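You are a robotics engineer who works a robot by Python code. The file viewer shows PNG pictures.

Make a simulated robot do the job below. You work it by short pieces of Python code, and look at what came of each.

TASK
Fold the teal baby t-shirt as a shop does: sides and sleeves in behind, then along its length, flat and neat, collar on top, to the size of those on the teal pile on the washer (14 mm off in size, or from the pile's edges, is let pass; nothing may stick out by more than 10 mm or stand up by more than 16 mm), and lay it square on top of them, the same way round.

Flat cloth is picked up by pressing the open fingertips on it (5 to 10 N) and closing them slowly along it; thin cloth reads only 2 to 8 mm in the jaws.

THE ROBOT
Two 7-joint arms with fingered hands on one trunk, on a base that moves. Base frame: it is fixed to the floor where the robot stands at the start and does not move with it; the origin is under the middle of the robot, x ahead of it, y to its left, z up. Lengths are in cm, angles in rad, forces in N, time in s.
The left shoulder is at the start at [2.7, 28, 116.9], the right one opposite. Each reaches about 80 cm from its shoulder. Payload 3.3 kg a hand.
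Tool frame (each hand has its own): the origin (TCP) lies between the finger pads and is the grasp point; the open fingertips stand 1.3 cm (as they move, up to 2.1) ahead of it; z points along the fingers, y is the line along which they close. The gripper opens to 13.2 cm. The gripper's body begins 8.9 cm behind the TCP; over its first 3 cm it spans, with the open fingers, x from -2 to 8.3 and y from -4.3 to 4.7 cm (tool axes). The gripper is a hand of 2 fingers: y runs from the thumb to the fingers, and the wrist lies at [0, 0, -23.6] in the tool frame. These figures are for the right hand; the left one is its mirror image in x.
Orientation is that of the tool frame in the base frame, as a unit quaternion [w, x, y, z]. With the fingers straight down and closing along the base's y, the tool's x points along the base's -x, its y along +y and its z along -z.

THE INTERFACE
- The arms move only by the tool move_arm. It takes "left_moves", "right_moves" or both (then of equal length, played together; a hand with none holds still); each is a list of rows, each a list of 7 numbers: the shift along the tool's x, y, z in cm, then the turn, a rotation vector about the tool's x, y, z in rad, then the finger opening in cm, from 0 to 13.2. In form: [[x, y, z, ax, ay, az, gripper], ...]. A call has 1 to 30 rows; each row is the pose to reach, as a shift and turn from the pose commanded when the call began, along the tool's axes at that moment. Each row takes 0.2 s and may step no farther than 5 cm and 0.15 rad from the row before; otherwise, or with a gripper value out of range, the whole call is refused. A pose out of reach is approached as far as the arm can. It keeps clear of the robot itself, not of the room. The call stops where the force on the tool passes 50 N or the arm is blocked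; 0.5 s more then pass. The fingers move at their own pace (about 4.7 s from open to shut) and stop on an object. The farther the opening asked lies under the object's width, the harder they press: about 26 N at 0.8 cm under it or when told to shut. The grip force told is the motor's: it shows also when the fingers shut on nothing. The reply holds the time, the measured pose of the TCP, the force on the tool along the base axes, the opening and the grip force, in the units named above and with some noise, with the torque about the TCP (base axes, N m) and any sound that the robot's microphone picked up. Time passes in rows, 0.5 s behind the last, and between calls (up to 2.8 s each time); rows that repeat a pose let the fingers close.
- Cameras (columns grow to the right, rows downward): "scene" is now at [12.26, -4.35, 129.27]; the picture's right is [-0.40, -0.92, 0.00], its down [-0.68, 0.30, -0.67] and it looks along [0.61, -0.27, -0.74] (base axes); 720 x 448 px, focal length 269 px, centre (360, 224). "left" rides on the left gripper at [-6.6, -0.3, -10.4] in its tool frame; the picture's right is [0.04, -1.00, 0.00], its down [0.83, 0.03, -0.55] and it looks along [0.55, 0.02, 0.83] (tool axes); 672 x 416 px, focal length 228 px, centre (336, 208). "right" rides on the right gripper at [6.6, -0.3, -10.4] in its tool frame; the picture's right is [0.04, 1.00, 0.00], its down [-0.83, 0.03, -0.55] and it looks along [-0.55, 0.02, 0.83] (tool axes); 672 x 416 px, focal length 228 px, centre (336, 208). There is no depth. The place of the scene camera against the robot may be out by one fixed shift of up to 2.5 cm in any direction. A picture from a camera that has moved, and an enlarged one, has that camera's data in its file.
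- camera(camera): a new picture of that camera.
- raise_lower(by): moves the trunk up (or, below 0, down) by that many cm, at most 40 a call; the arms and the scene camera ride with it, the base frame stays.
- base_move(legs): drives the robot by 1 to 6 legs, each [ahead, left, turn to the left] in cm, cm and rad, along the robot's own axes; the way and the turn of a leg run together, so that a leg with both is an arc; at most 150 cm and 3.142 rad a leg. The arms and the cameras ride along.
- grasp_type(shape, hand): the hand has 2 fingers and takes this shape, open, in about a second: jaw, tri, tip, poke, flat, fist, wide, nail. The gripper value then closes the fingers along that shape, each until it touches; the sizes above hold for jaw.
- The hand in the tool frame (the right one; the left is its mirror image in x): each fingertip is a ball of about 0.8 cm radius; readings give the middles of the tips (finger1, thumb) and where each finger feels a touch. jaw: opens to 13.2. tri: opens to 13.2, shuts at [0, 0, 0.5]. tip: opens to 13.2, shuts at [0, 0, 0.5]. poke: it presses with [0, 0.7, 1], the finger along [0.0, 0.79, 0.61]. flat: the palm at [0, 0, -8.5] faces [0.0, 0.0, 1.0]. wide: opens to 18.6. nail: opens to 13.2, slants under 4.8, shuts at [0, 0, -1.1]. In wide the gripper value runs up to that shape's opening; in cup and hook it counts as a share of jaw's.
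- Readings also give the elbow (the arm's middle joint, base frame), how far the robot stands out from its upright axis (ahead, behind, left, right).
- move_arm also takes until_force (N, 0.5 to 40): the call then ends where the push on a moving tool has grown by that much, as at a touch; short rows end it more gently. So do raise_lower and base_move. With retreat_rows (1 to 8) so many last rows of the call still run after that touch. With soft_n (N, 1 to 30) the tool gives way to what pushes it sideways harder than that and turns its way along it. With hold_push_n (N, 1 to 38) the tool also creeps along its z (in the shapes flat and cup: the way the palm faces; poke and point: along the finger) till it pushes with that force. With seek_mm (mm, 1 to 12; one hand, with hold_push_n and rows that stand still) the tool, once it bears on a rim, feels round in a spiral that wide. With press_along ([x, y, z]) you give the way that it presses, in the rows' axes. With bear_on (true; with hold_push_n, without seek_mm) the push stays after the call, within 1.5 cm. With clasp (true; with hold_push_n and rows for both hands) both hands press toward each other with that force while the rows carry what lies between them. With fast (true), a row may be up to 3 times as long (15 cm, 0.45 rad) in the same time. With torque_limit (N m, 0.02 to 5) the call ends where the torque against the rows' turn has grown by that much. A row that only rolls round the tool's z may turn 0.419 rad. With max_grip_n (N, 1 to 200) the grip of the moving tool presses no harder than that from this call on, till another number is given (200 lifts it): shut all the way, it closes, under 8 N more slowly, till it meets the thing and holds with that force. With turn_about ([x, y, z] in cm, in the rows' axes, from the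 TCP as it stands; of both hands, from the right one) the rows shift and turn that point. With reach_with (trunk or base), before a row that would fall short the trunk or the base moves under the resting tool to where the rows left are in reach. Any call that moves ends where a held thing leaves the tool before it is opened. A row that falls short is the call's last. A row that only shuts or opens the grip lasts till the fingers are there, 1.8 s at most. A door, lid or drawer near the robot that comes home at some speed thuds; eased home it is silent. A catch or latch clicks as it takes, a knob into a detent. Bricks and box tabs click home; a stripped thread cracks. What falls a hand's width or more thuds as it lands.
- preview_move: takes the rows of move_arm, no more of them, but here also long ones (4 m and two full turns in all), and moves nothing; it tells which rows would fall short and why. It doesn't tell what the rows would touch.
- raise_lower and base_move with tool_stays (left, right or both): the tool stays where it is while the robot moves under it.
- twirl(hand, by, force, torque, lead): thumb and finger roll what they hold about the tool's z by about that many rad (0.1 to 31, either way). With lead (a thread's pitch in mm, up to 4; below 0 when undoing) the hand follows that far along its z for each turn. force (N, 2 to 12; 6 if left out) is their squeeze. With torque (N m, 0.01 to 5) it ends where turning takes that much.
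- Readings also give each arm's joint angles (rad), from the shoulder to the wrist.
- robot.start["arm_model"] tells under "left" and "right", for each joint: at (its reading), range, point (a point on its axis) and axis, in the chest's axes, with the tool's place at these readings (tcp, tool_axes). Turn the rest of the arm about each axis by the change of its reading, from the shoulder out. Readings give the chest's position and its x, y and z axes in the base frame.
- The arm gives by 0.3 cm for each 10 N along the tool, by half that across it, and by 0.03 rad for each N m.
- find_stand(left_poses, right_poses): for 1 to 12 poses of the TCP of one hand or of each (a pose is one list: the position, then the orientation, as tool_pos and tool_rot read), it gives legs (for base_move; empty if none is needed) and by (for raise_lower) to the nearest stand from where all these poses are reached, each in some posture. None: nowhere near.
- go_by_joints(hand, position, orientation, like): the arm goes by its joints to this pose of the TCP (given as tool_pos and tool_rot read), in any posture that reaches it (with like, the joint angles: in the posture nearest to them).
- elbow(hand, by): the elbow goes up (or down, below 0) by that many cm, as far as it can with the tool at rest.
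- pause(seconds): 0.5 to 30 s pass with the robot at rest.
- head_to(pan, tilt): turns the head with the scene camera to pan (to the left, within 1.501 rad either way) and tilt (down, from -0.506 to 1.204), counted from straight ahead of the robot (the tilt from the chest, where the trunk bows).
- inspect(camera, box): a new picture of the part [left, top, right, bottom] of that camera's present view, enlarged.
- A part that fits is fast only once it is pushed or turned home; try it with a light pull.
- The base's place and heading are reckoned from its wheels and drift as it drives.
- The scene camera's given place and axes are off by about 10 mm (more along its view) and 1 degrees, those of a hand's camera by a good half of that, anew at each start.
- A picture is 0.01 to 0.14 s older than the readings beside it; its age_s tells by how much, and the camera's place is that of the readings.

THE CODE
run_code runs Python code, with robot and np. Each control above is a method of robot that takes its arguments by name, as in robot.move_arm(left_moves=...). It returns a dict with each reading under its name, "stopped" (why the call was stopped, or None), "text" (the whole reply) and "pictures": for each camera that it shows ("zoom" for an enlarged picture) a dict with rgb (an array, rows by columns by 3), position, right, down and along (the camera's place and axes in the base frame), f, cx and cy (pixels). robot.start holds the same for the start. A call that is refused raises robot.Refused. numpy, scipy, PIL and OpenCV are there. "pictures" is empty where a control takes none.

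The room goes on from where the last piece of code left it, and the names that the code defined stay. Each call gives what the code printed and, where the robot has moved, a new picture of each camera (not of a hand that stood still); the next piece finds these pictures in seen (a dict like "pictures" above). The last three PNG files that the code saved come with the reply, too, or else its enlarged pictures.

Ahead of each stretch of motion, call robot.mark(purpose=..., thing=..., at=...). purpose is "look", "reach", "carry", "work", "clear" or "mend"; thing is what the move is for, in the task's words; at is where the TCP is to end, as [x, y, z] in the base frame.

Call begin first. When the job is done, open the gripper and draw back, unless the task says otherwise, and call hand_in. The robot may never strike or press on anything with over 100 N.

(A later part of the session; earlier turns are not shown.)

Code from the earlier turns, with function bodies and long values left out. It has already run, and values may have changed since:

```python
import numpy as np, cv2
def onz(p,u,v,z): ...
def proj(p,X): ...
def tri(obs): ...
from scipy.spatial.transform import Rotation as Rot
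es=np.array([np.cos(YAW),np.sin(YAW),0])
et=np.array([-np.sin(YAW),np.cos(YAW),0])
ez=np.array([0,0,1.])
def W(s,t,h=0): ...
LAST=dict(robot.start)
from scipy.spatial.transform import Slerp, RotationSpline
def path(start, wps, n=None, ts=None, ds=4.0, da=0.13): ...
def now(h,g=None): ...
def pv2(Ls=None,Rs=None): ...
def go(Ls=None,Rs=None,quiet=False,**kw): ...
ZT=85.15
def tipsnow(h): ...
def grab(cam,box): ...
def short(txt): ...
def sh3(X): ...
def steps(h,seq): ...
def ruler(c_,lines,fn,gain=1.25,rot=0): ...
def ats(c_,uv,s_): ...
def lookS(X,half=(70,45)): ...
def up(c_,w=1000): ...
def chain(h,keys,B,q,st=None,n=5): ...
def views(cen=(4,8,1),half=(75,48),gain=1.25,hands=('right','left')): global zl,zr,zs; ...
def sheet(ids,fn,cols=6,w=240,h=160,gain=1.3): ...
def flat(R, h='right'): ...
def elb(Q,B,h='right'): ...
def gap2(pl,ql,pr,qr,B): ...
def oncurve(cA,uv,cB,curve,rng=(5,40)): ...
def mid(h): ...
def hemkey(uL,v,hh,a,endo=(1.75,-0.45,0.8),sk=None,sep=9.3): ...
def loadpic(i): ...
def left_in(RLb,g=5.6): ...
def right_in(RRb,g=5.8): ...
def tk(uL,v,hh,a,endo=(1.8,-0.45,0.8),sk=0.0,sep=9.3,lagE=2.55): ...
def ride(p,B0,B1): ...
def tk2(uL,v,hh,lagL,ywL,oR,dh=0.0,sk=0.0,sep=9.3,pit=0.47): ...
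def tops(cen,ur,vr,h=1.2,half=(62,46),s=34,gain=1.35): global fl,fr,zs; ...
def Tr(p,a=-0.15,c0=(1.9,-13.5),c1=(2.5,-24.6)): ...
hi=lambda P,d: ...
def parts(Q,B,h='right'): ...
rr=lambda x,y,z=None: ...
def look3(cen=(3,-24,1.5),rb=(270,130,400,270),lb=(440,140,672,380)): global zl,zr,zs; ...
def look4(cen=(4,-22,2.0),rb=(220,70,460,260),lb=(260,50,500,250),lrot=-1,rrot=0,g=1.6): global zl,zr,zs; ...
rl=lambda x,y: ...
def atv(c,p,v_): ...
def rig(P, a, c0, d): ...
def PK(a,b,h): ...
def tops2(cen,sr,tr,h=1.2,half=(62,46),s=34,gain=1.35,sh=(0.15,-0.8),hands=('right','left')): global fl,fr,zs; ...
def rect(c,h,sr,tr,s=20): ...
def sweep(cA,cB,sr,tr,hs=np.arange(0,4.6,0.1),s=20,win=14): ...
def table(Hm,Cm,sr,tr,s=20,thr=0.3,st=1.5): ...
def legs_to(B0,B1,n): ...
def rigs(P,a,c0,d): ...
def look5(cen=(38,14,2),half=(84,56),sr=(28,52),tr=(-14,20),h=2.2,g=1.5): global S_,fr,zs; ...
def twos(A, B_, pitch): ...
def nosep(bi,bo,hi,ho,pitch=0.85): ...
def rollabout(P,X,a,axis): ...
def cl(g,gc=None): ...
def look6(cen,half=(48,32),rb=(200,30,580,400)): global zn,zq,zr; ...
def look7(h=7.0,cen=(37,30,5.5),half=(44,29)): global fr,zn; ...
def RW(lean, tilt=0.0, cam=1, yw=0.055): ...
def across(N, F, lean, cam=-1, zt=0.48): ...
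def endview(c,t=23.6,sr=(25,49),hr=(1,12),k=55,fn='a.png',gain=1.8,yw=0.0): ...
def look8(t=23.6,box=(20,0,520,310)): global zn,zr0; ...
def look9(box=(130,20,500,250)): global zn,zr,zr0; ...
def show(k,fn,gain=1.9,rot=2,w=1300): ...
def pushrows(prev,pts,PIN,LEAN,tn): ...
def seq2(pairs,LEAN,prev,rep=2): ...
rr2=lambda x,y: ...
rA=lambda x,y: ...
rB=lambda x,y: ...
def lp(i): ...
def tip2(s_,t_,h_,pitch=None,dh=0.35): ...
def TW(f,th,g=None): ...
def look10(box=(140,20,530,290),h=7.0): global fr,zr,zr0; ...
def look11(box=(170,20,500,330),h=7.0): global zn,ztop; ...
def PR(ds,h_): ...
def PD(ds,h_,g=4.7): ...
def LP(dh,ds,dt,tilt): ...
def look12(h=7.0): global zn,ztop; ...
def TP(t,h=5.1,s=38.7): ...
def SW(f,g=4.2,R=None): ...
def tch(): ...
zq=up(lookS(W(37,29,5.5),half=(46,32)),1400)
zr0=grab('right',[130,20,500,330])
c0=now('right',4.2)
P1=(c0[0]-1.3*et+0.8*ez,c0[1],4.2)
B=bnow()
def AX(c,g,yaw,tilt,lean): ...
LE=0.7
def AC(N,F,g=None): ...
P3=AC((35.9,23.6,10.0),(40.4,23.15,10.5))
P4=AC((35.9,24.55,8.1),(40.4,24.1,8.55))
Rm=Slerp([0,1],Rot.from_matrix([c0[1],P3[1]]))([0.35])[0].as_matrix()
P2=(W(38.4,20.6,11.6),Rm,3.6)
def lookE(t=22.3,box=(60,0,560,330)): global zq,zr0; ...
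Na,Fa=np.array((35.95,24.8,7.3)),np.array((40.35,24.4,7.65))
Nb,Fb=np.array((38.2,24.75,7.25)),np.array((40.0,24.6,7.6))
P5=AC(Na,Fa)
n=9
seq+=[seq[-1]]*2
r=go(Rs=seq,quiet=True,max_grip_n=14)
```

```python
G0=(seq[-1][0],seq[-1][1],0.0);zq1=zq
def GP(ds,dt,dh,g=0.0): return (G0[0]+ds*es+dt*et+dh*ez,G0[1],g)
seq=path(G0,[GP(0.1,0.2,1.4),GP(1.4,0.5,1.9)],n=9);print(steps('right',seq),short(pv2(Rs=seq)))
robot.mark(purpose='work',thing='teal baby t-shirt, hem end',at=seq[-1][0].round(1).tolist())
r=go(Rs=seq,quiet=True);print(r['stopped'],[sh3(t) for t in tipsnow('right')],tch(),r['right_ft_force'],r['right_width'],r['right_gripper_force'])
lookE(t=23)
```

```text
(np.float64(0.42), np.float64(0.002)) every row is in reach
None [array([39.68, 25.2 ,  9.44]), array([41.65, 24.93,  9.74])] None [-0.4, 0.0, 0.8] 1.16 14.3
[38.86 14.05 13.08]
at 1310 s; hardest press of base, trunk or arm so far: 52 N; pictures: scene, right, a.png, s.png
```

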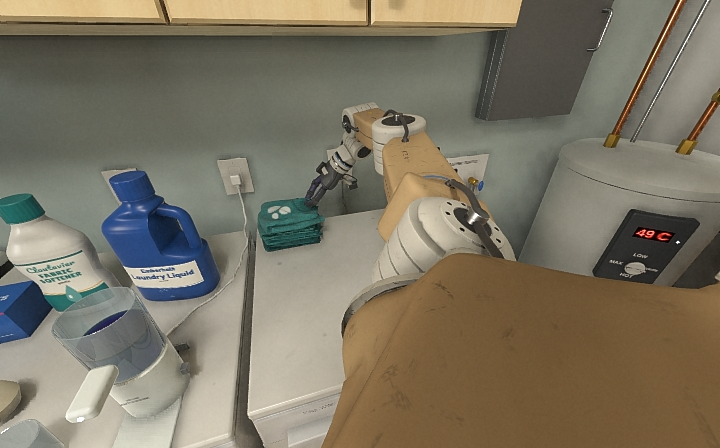

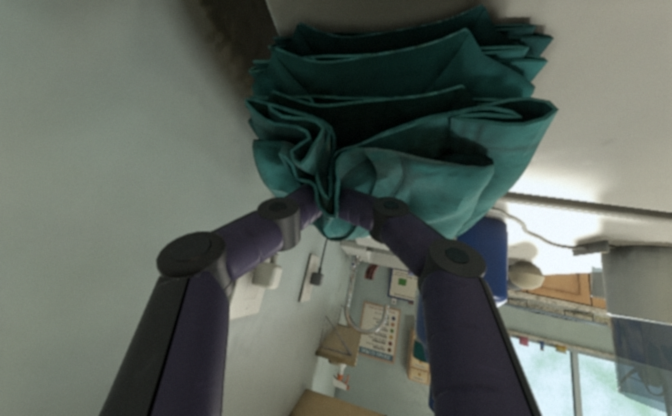

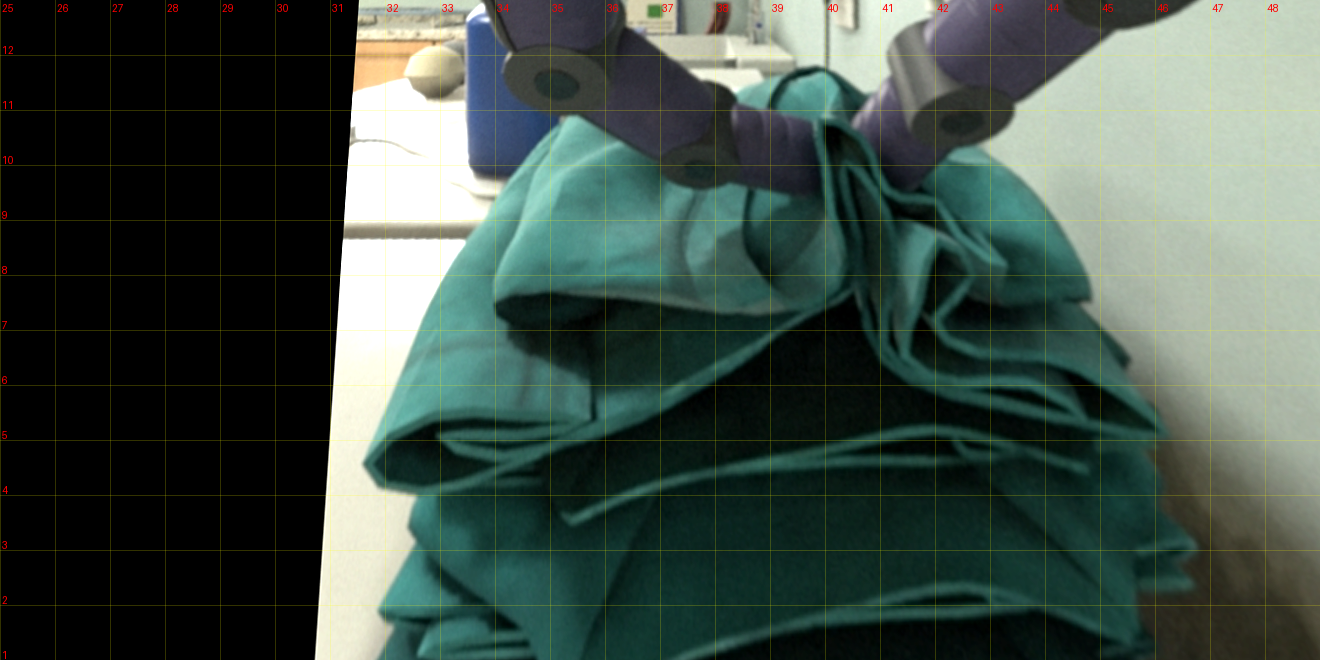

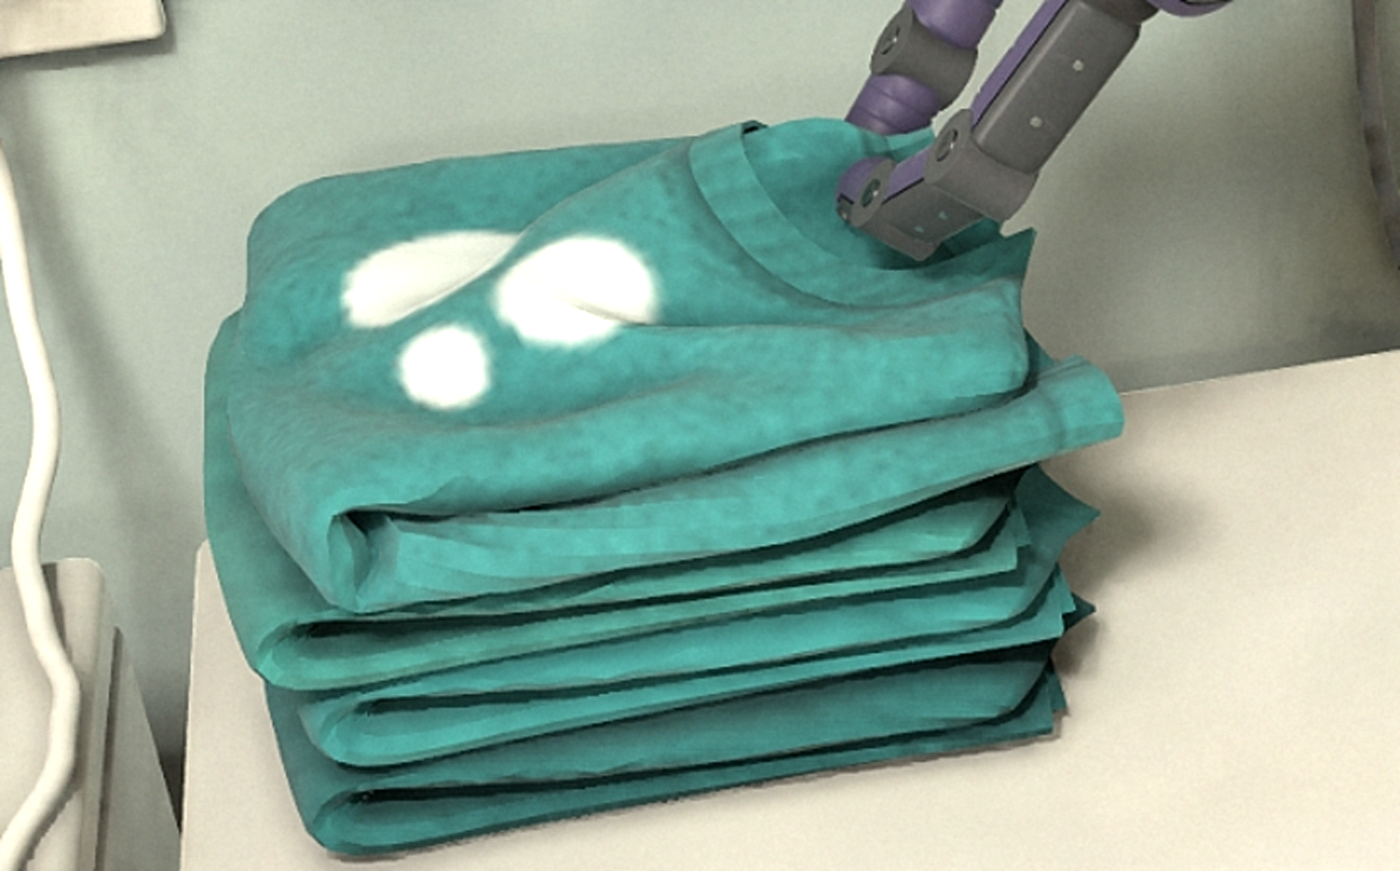

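```python
def repframe(c,pf,ph):
    a=sh3(onz(c,*pf,ZT+4.2))[:2];b=sh3(onz(c,*ph,ZT+4.25))[:2];eu=(a-b)/np.linalg.norm(a-b);ev=np.array([eu[1],-eu[0]]);return b,eu,ev
def uv(c,p,h,Fm):
    x=sh3(onz(c,*p,ZT+h))[:2];return x.round(2).tolist(),'u %.2f v %.2f'%((x-Fm[0])@Fm[1],(x-Fm[0])@Fm[2])
Fm=repframe(zq,(295,688),(1017,570));print(Fm)
print('neck pt',uv(zq,(1098,513),3.3,Fm),'fold',uv(zq,(250,660),5,Fm))
print('now')
for p in [(360,612),(480,594),(600,572),(700,560),(800,540),(900,505),(1000,468),(1120,436)]: print(p,uv(zq,p,6.25,Fm))
print('before')
for p in [(325,622),(480,610),(600,593),(700,585),(800,563),(900,537),(1000,503),(1107,477)]: print(p,uv(zq1,p,6.25,Fm))
```

```text
(array([32.52, 22.77]), array([-0.09289307,  0.99567609]), array([0.99567609, 0.09289307]))
neck pt ([35.82, 20.96], 'u -2.11 v 3.12') fold ([31.16, 37.95], 'u 15.24 v 0.06')
now
(360, 612) ([30.57, 35.52], 'u 12.88 v -0.76')
(480, 594) ([30.75, 33.23], 'u 10.58 v -0.79')
(600, 572) ([31.08, 30.92], 'u 8.25 v -0.68')
(700, 560) ([31.13, 28.95], 'u 6.28 v -0.81')
(800, 540) ([31.47, 26.97], 'u 4.28 v -0.66')
(900, 505) ([32.39, 24.96], 'u 2.19 v 0.07')
(1000, 468) ([33.4, 22.88], 'u 0.03 v 0.89')
(1120, 436) ([34.17, 20.34], 'u -2.57 v 1.42')
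before
(325, 622) ([30.34, 36.16], 'u 13.53 v -0.93')
(480, 610) ([30.18, 33.18], 'u 10.58 v -1.36')
(600, 593) ([30.32, 30.88], 'u 8.28 v -1.44')
(700, 585) ([30.22, 28.92], 'u 6.34 v -1.72')
(800, 563) ([30.63, 26.97], 'u 4.36 v -1.49')
(900, 537) ([31.19, 24.97], 'u 2.31 v -1.12')
(1000, 503) ([32.06, 22.93], 'u 0.20 v -0.44')
(1107, 477) ([32.62, 20.7], 'u -2.07 v -0.09')
at 1310 s; hardest press of base, trunk or arm so far: 52 N; pictures: none, as the robot has not moved
```

```python
zq2=zq
seq=path(GP(1.4,0.5,1.9),[GP(1.4,1.2,1.4),GP(1.3,1.7,0.8)],n=9);print(steps('right',seq),short(pv2(Rs=seq)))
robot.mark(purpose='work',thing='teal baby t-shirt, hem end',at=seq[-1][0].round(1).tolist())
r=go(Rs=seq,quiet=True);print(r['stopped'],[sh3(t) for t in tipsnow('right')],tch(),r['right_ft_force'],r['right_width'],r['right_gripper_force'])
lookE(t=23.5)
```

```text
(np.float64(0.21), np.float64(0.002)) every row is in reach
None [array([39.52, 26.32,  8.16]), array([41.5 , 26.05,  8.46])] None [0.0, -0.3, 1.1] 1.16 14.0
[38.71 15.16 11.8 ]
at 1312 s; hardest press of base, trunk or arm so far: 52 N; pictures: scene, right, a.png, s.png
```

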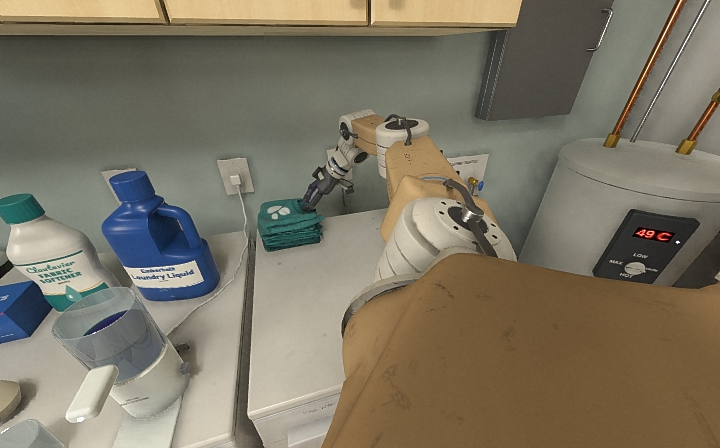

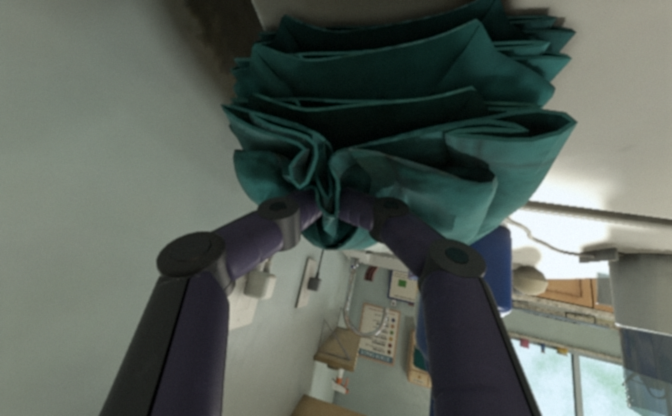

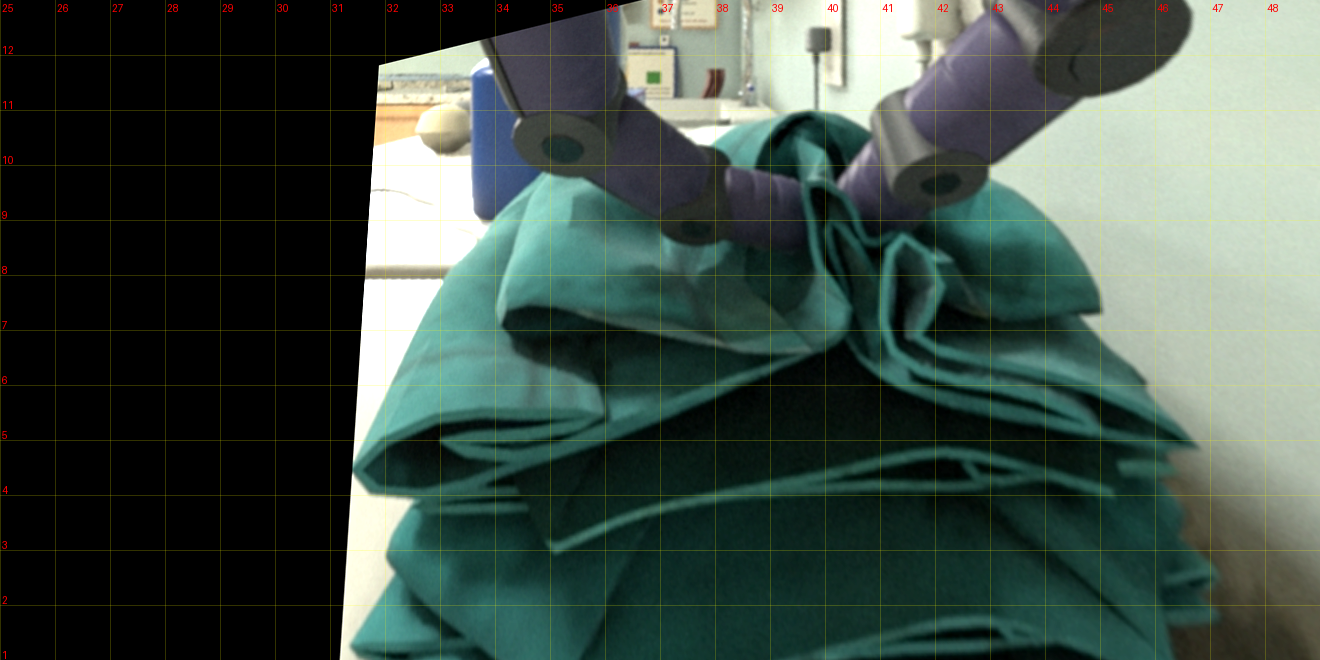

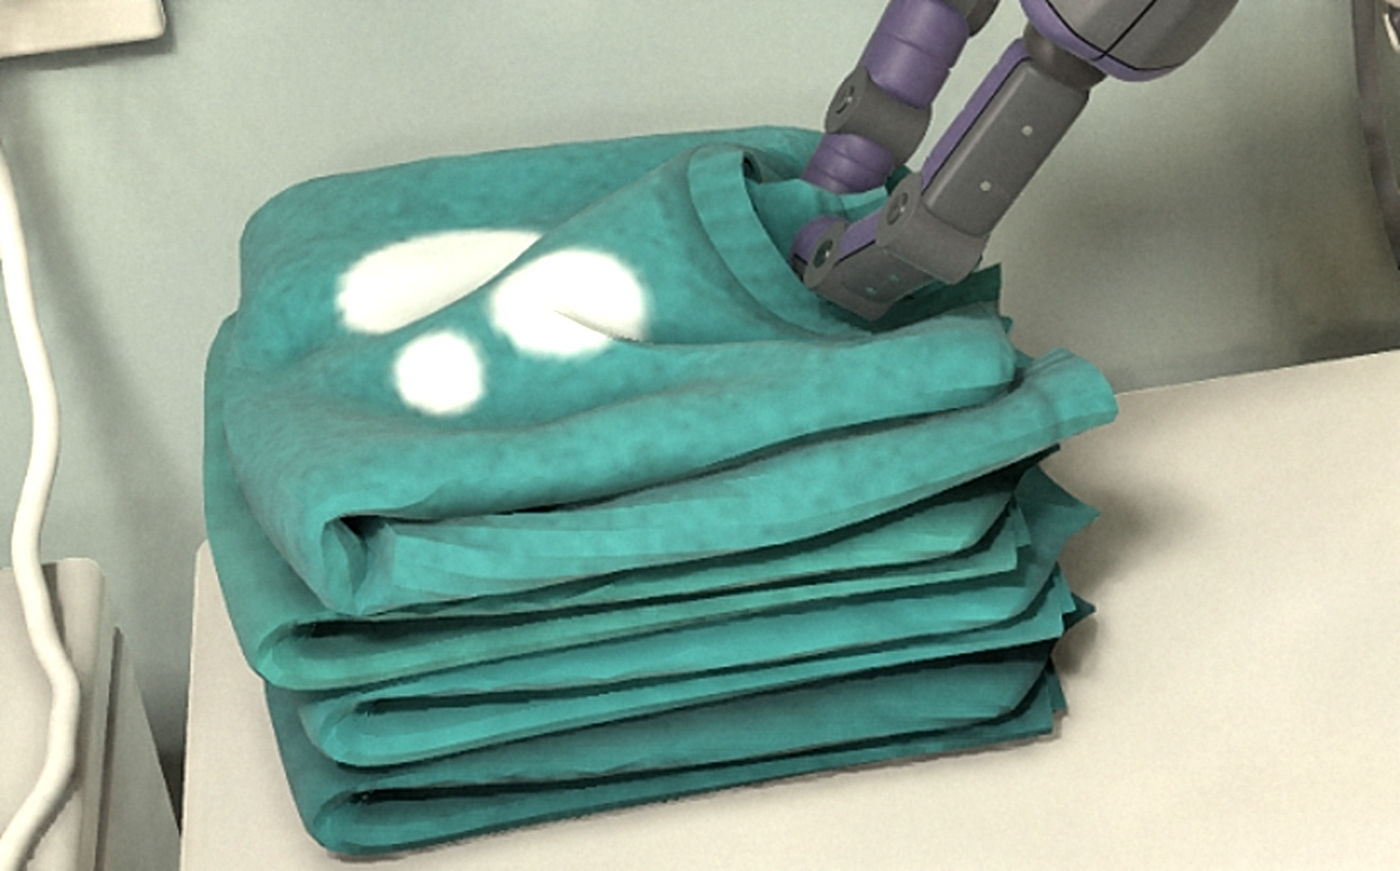

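```python
X0=G0[0]+0.48*G0[1][:,2]
seq=path(GP(1.3,1.7,0.8),[LP(0.9,1.1,0.9,0.1),LP(0.35,0.4,0.45,0.3)],n=9);print(steps('right',seq),short(pv2(Rs=seq)))
robot.mark(purpose='work',thing='teal baby t-shirt, hem end',at=seq[-1][0].round(1).tolist())
r=go(Rs=seq,quiet=True);print(r['stopped'],[sh3(t) for t in tipsnow('right')],tch(),r['right_ft_force'],r['right_width'],r['right_gripper_force'])
lookE(t=23)
```

```text
(np.float64(0.34), np.float64(0.034)) every row is in reach
None [array([38.69, 25.01,  7.65]), array([40.42, 24.82,  8.46])] None [-0.1, 0.4, 1.0] 1.16 13.5
[36.79 13.95 10.9 ]
at 1314 s; hardest press of base, trunk or arm so far: 52 N; pictures: scene, right, a.png, s.png
```

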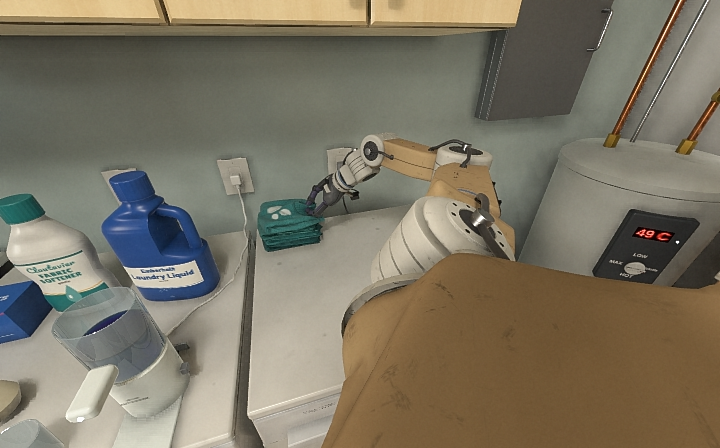

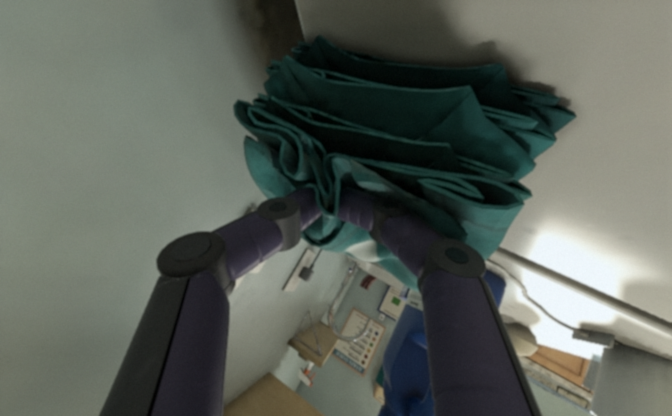

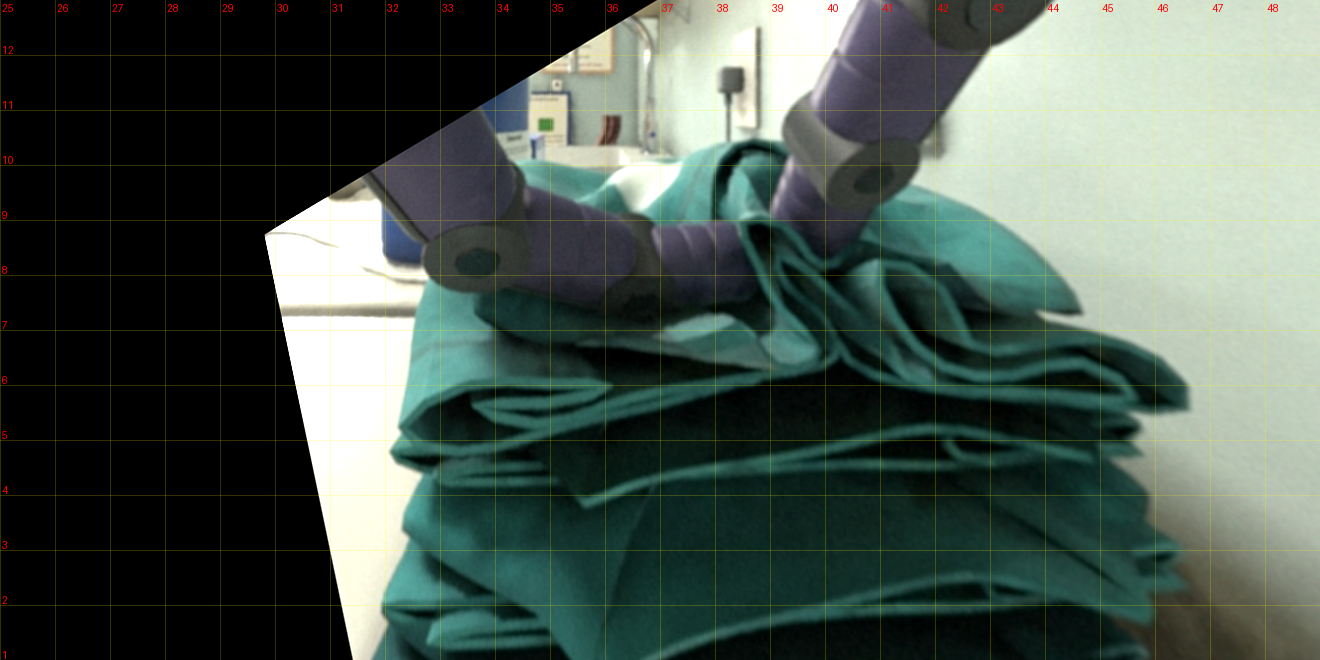

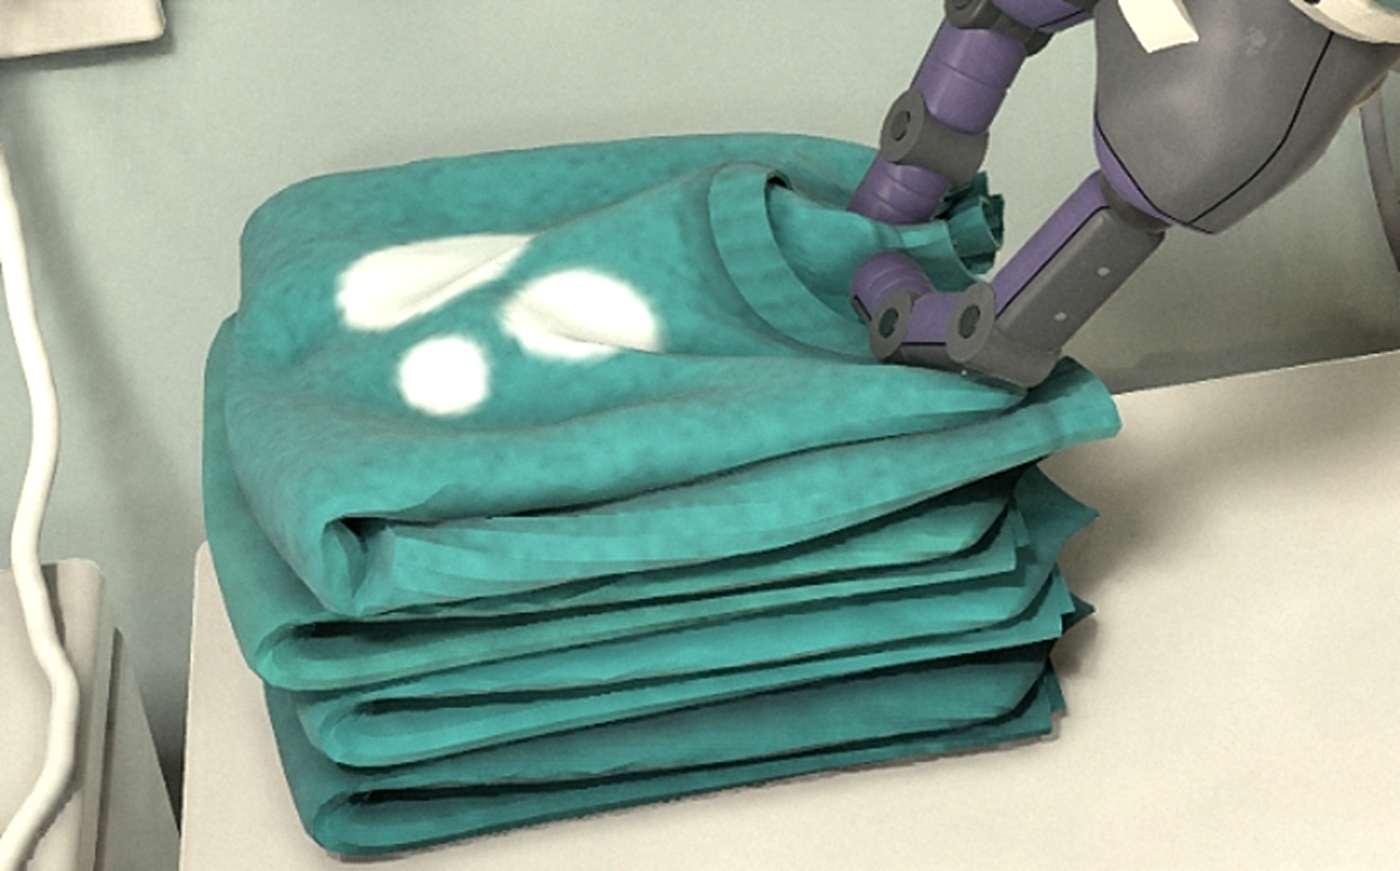

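```python
c0=seq[-1]
R1=AC((36.7,25.1,8.2),(39.9,24.8,8.75),1.9);R2=AC((34.9,25.0,8.7),(38.6,24.7,8.85),2.1);R3=AC((34.9,24.4,10.6),(38.6,24.1,10.8),2.1)
seq=[(k[0],k[1],max(k[2],1.9)) for k in path(c0,[R1],n=5)]+path(R1,[R2],n=5)+path(R2,[R3],n=4);print(steps('right',seq),short(pv2(Rs=seq)))
robot.mark(purpose='clear',thing='teal baby t-shirt, hem end',at=seq[-1][0].round(1).tolist())
r=go(Rs=seq,quiet=True);print(r['stopped'],[sh3(t) for t in tipsnow('right')],tch(),r['right_ft_force'],r['right_width'],r['right_gripper_force'])
lookE(t=23,box=(30,0,560,300))
```

```text
(np.float64(0.5), np.float64(0.064)) every row is in reach
None [array([34.97, 24.53, 10.39]), array([38.69, 24.14, 10.74])] None [0.1, 0.3, 0.5] 1.96 0.1
[35.76 13.07 14.45]
at 1318 s; hardest press of base, trunk or arm so far: 52 N; pictures: scene, right, a.png, s.png
```

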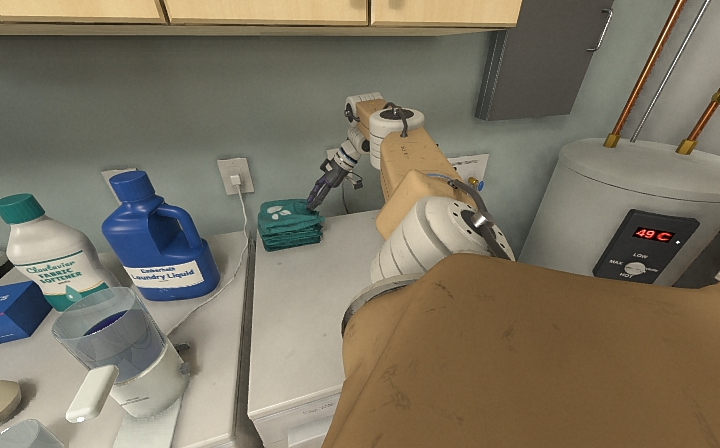

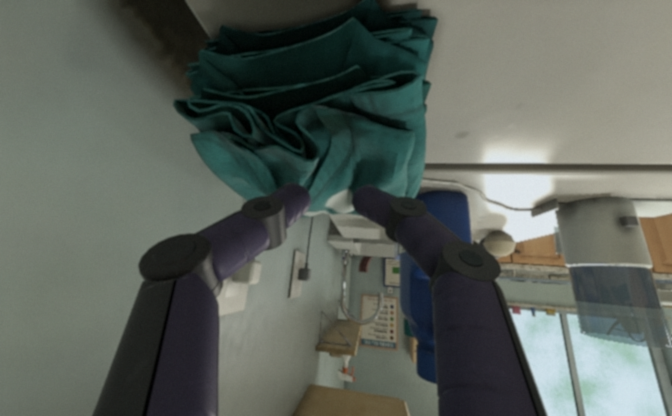

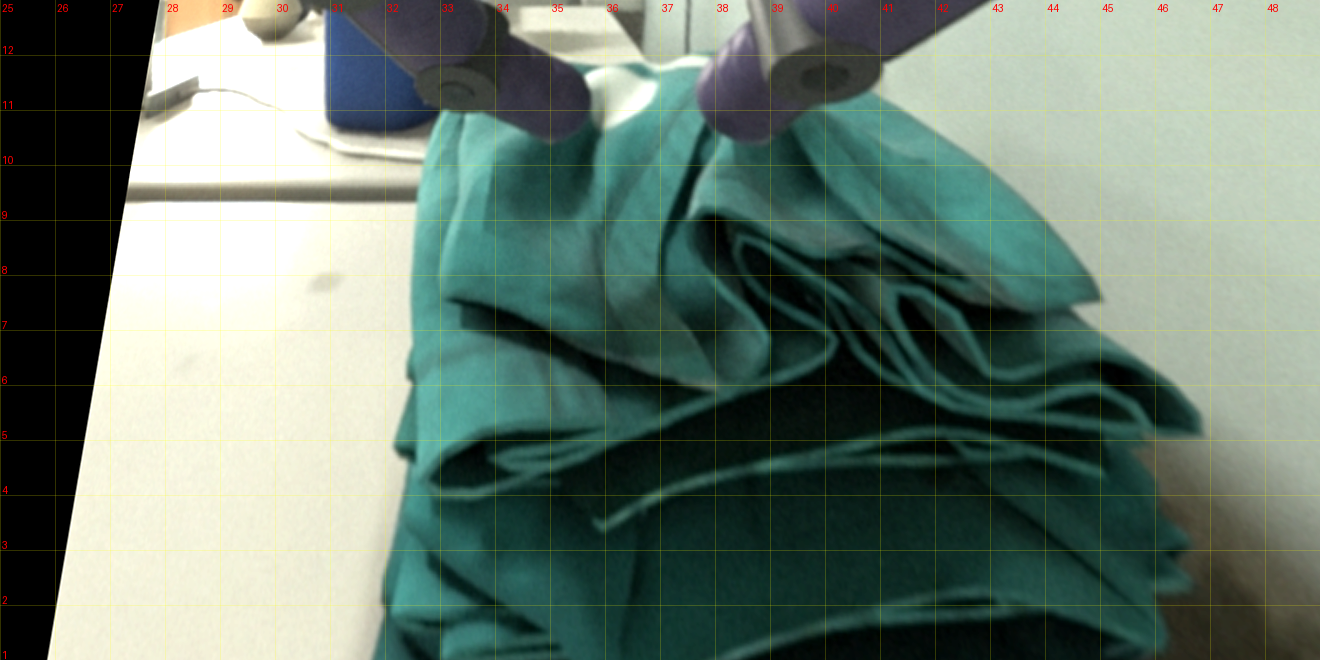

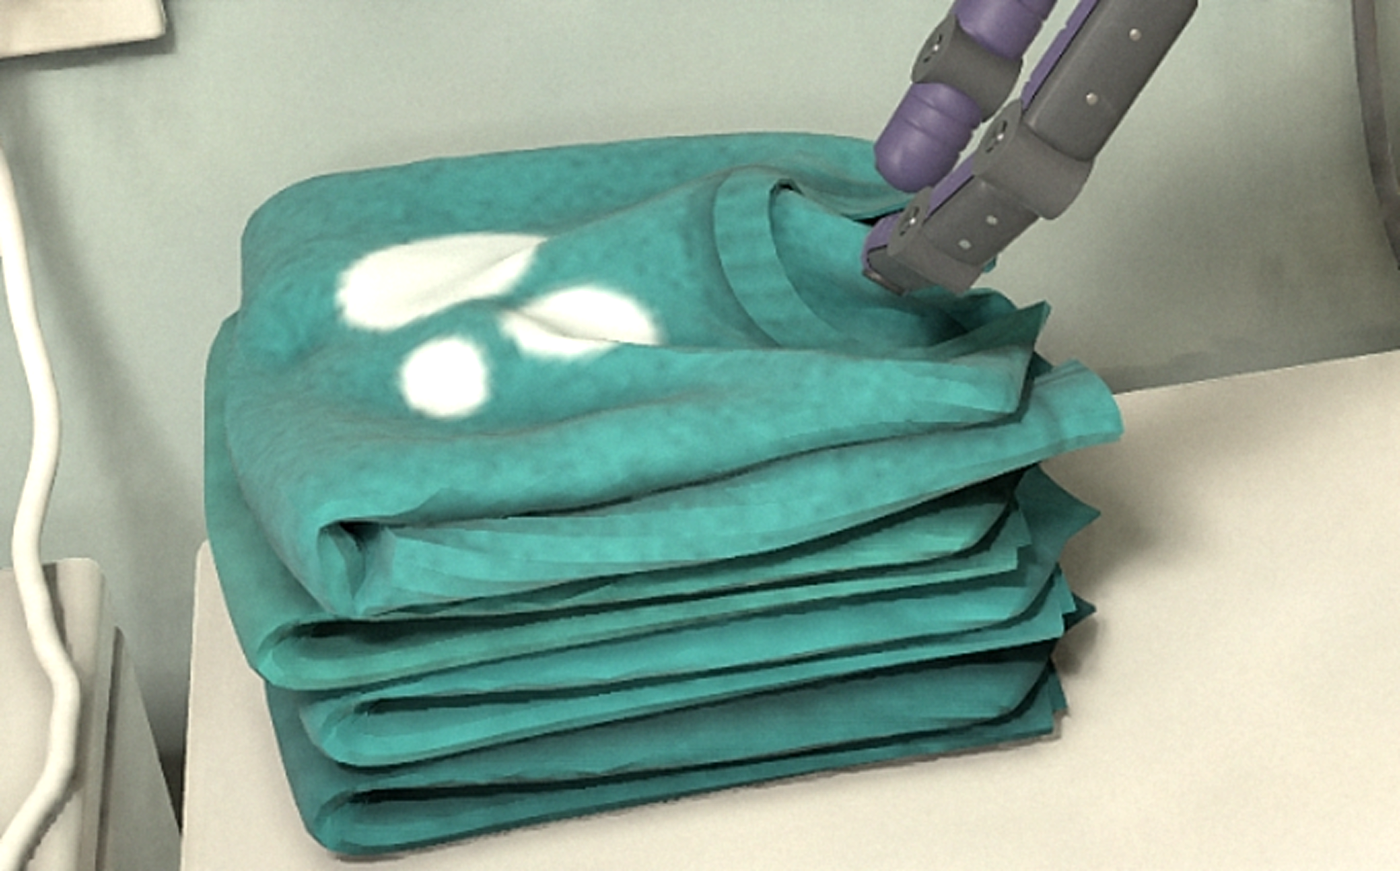

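```python
def triE(cE,tpl,sh_,cS,px):
    X=W(sh_[0],tpl+0.1*(sh_[0]-37),sh_[1]);u_=proj(cE,X);P,res=tri([(cE,*u_),(cS,*px)]);return sh3(P),res
for nm,a,b in [('near neck',(38.0,5.95),(1048,302)),('near shoulder',(33.15,7.5),(1022,412)),('hem loop bottom',(33.0,4.0),(1122,436)),('hem flap end',(36.0,5.1),(1075,362))]:
    print(nm,triE(zr0,23,a,zq,b))
z2=up(lookS(W(39,26,8),half=(24,17)),1300);ruler(z2,[],'s.png',1.7)
z3=grab('right',[160,40,460,230]);ruler(up(z3,1300),[],'r.png',2.0,rot=2)
```

```text
near neck (array([37.68, 21.47,  7.51]), array([0.15, 0.15]))
near shoulder (array([33.22, 22.31,  7.7 ]), array([0.02, 0.02]))
hem loop bottom (array([33.68, 20.3 ,  6.55]), array([0.02, 0.02]))
hem flap end (array([36.  , 21.05,  7.  ]), array([0.11, 0.11]))
at 1318 s; hardest press of base, trunk or arm so far: 52 N; pictures: s.png, r.png
```

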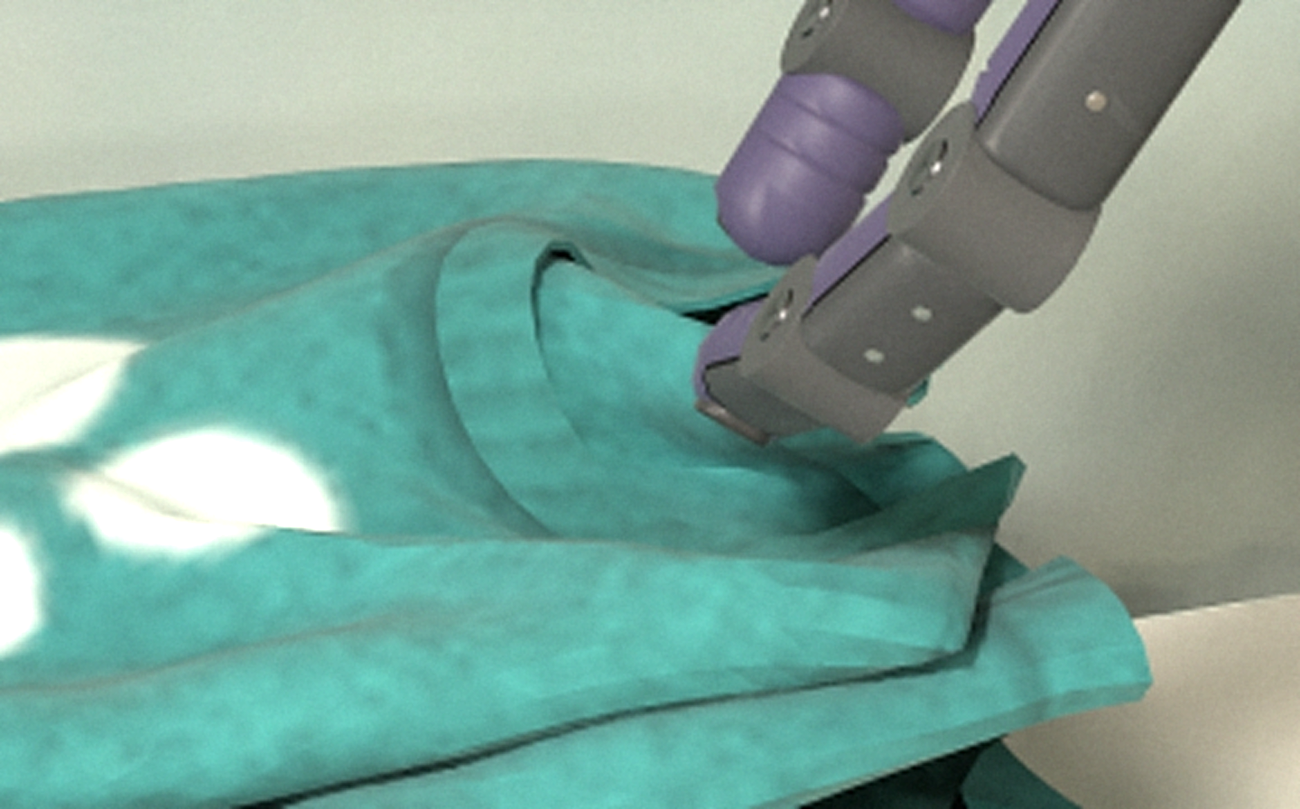

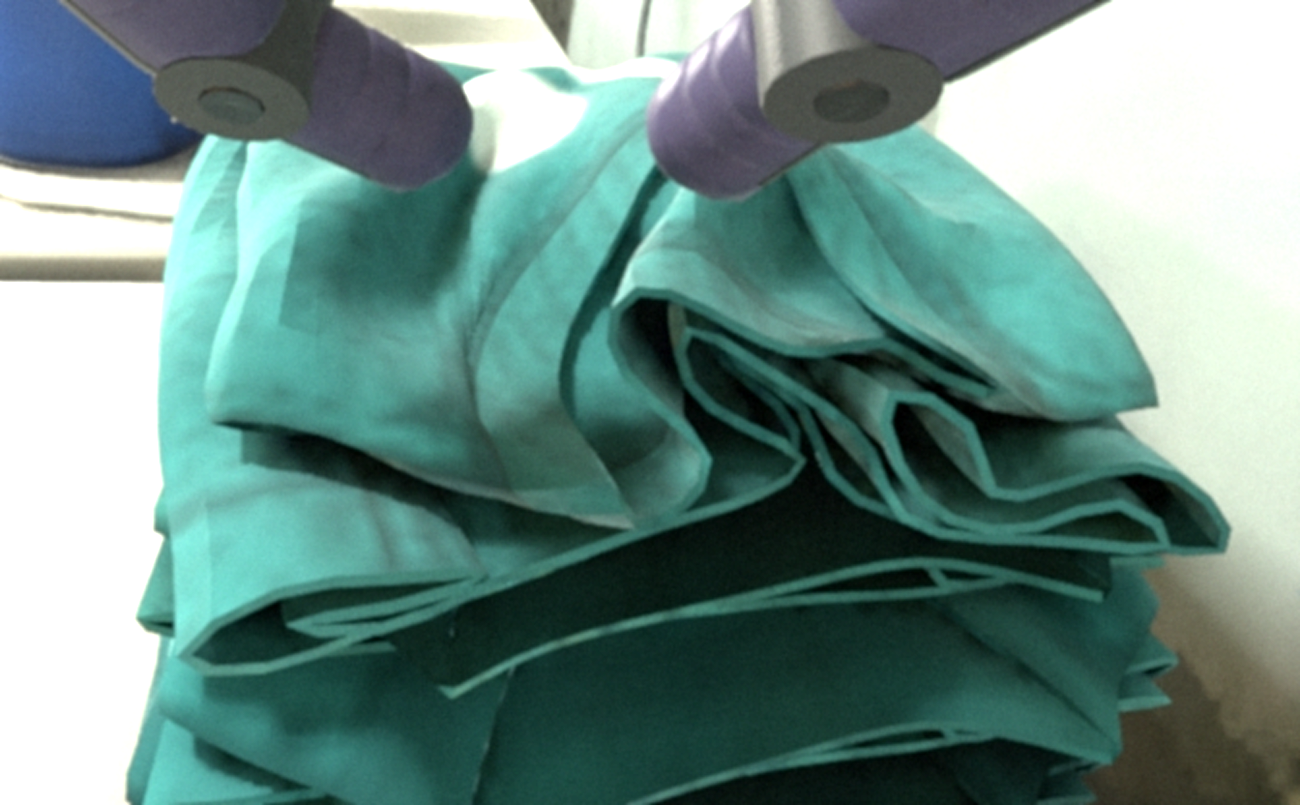

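```python
print([ats(z2,(560,245),s_) for s_ in (38.5,39,39.5)])
S1=AC((35.3,24.6,10.3),(42.5,24.2,10.5));S2=AC((35.3,24.7,7.9),(42.5,24.3,7.95));S3=AC((34.1,24.5,7.9),(42.8,24.3,7.95));S4=AC((33.9,24.5,7.9),(44.3,24.3,7.95))
c0=now('right',2.1)
seq=path(c0,[S1],n=7)+path(S1,[S2],n=5)+path(S2,[S3],n=5)+path(S3,[S4],n=6);print(steps('right',seq),short(pv2(Rs=seq)))
robot.mark(purpose='work',thing='teal baby t-shirt, shoulders',at=seq[-1][0].round(1).tolist())
r=go(Rs=seq,quiet=True);print(r['stopped'],[sh3(t) for t in tipsnow('right')],tch(),r['right_ft_force'],r['right_width'],r['right_gripper_force'])
lookE(t=23,box=(60,0,600,320))
```

```text
[array([38.5 , 26.77, 10.75]), array([39.  , 26.81, 10.49]), array([39.5 , 26.85, 10.23])]
(np.float64(0.5), np.float64(0.007)) every row is in reach
None [array([34.04, 24.62,  7.87]), array([44.3 , 24.24,  7.96])] None [-0.2, 0.2, 0.9] 8.47 0.0
[38.8  13.1  11.64]
at 1323 s; hardest press of base, trunk or arm so far: 52 N; pictures: scene, right, a.png, s.png
```

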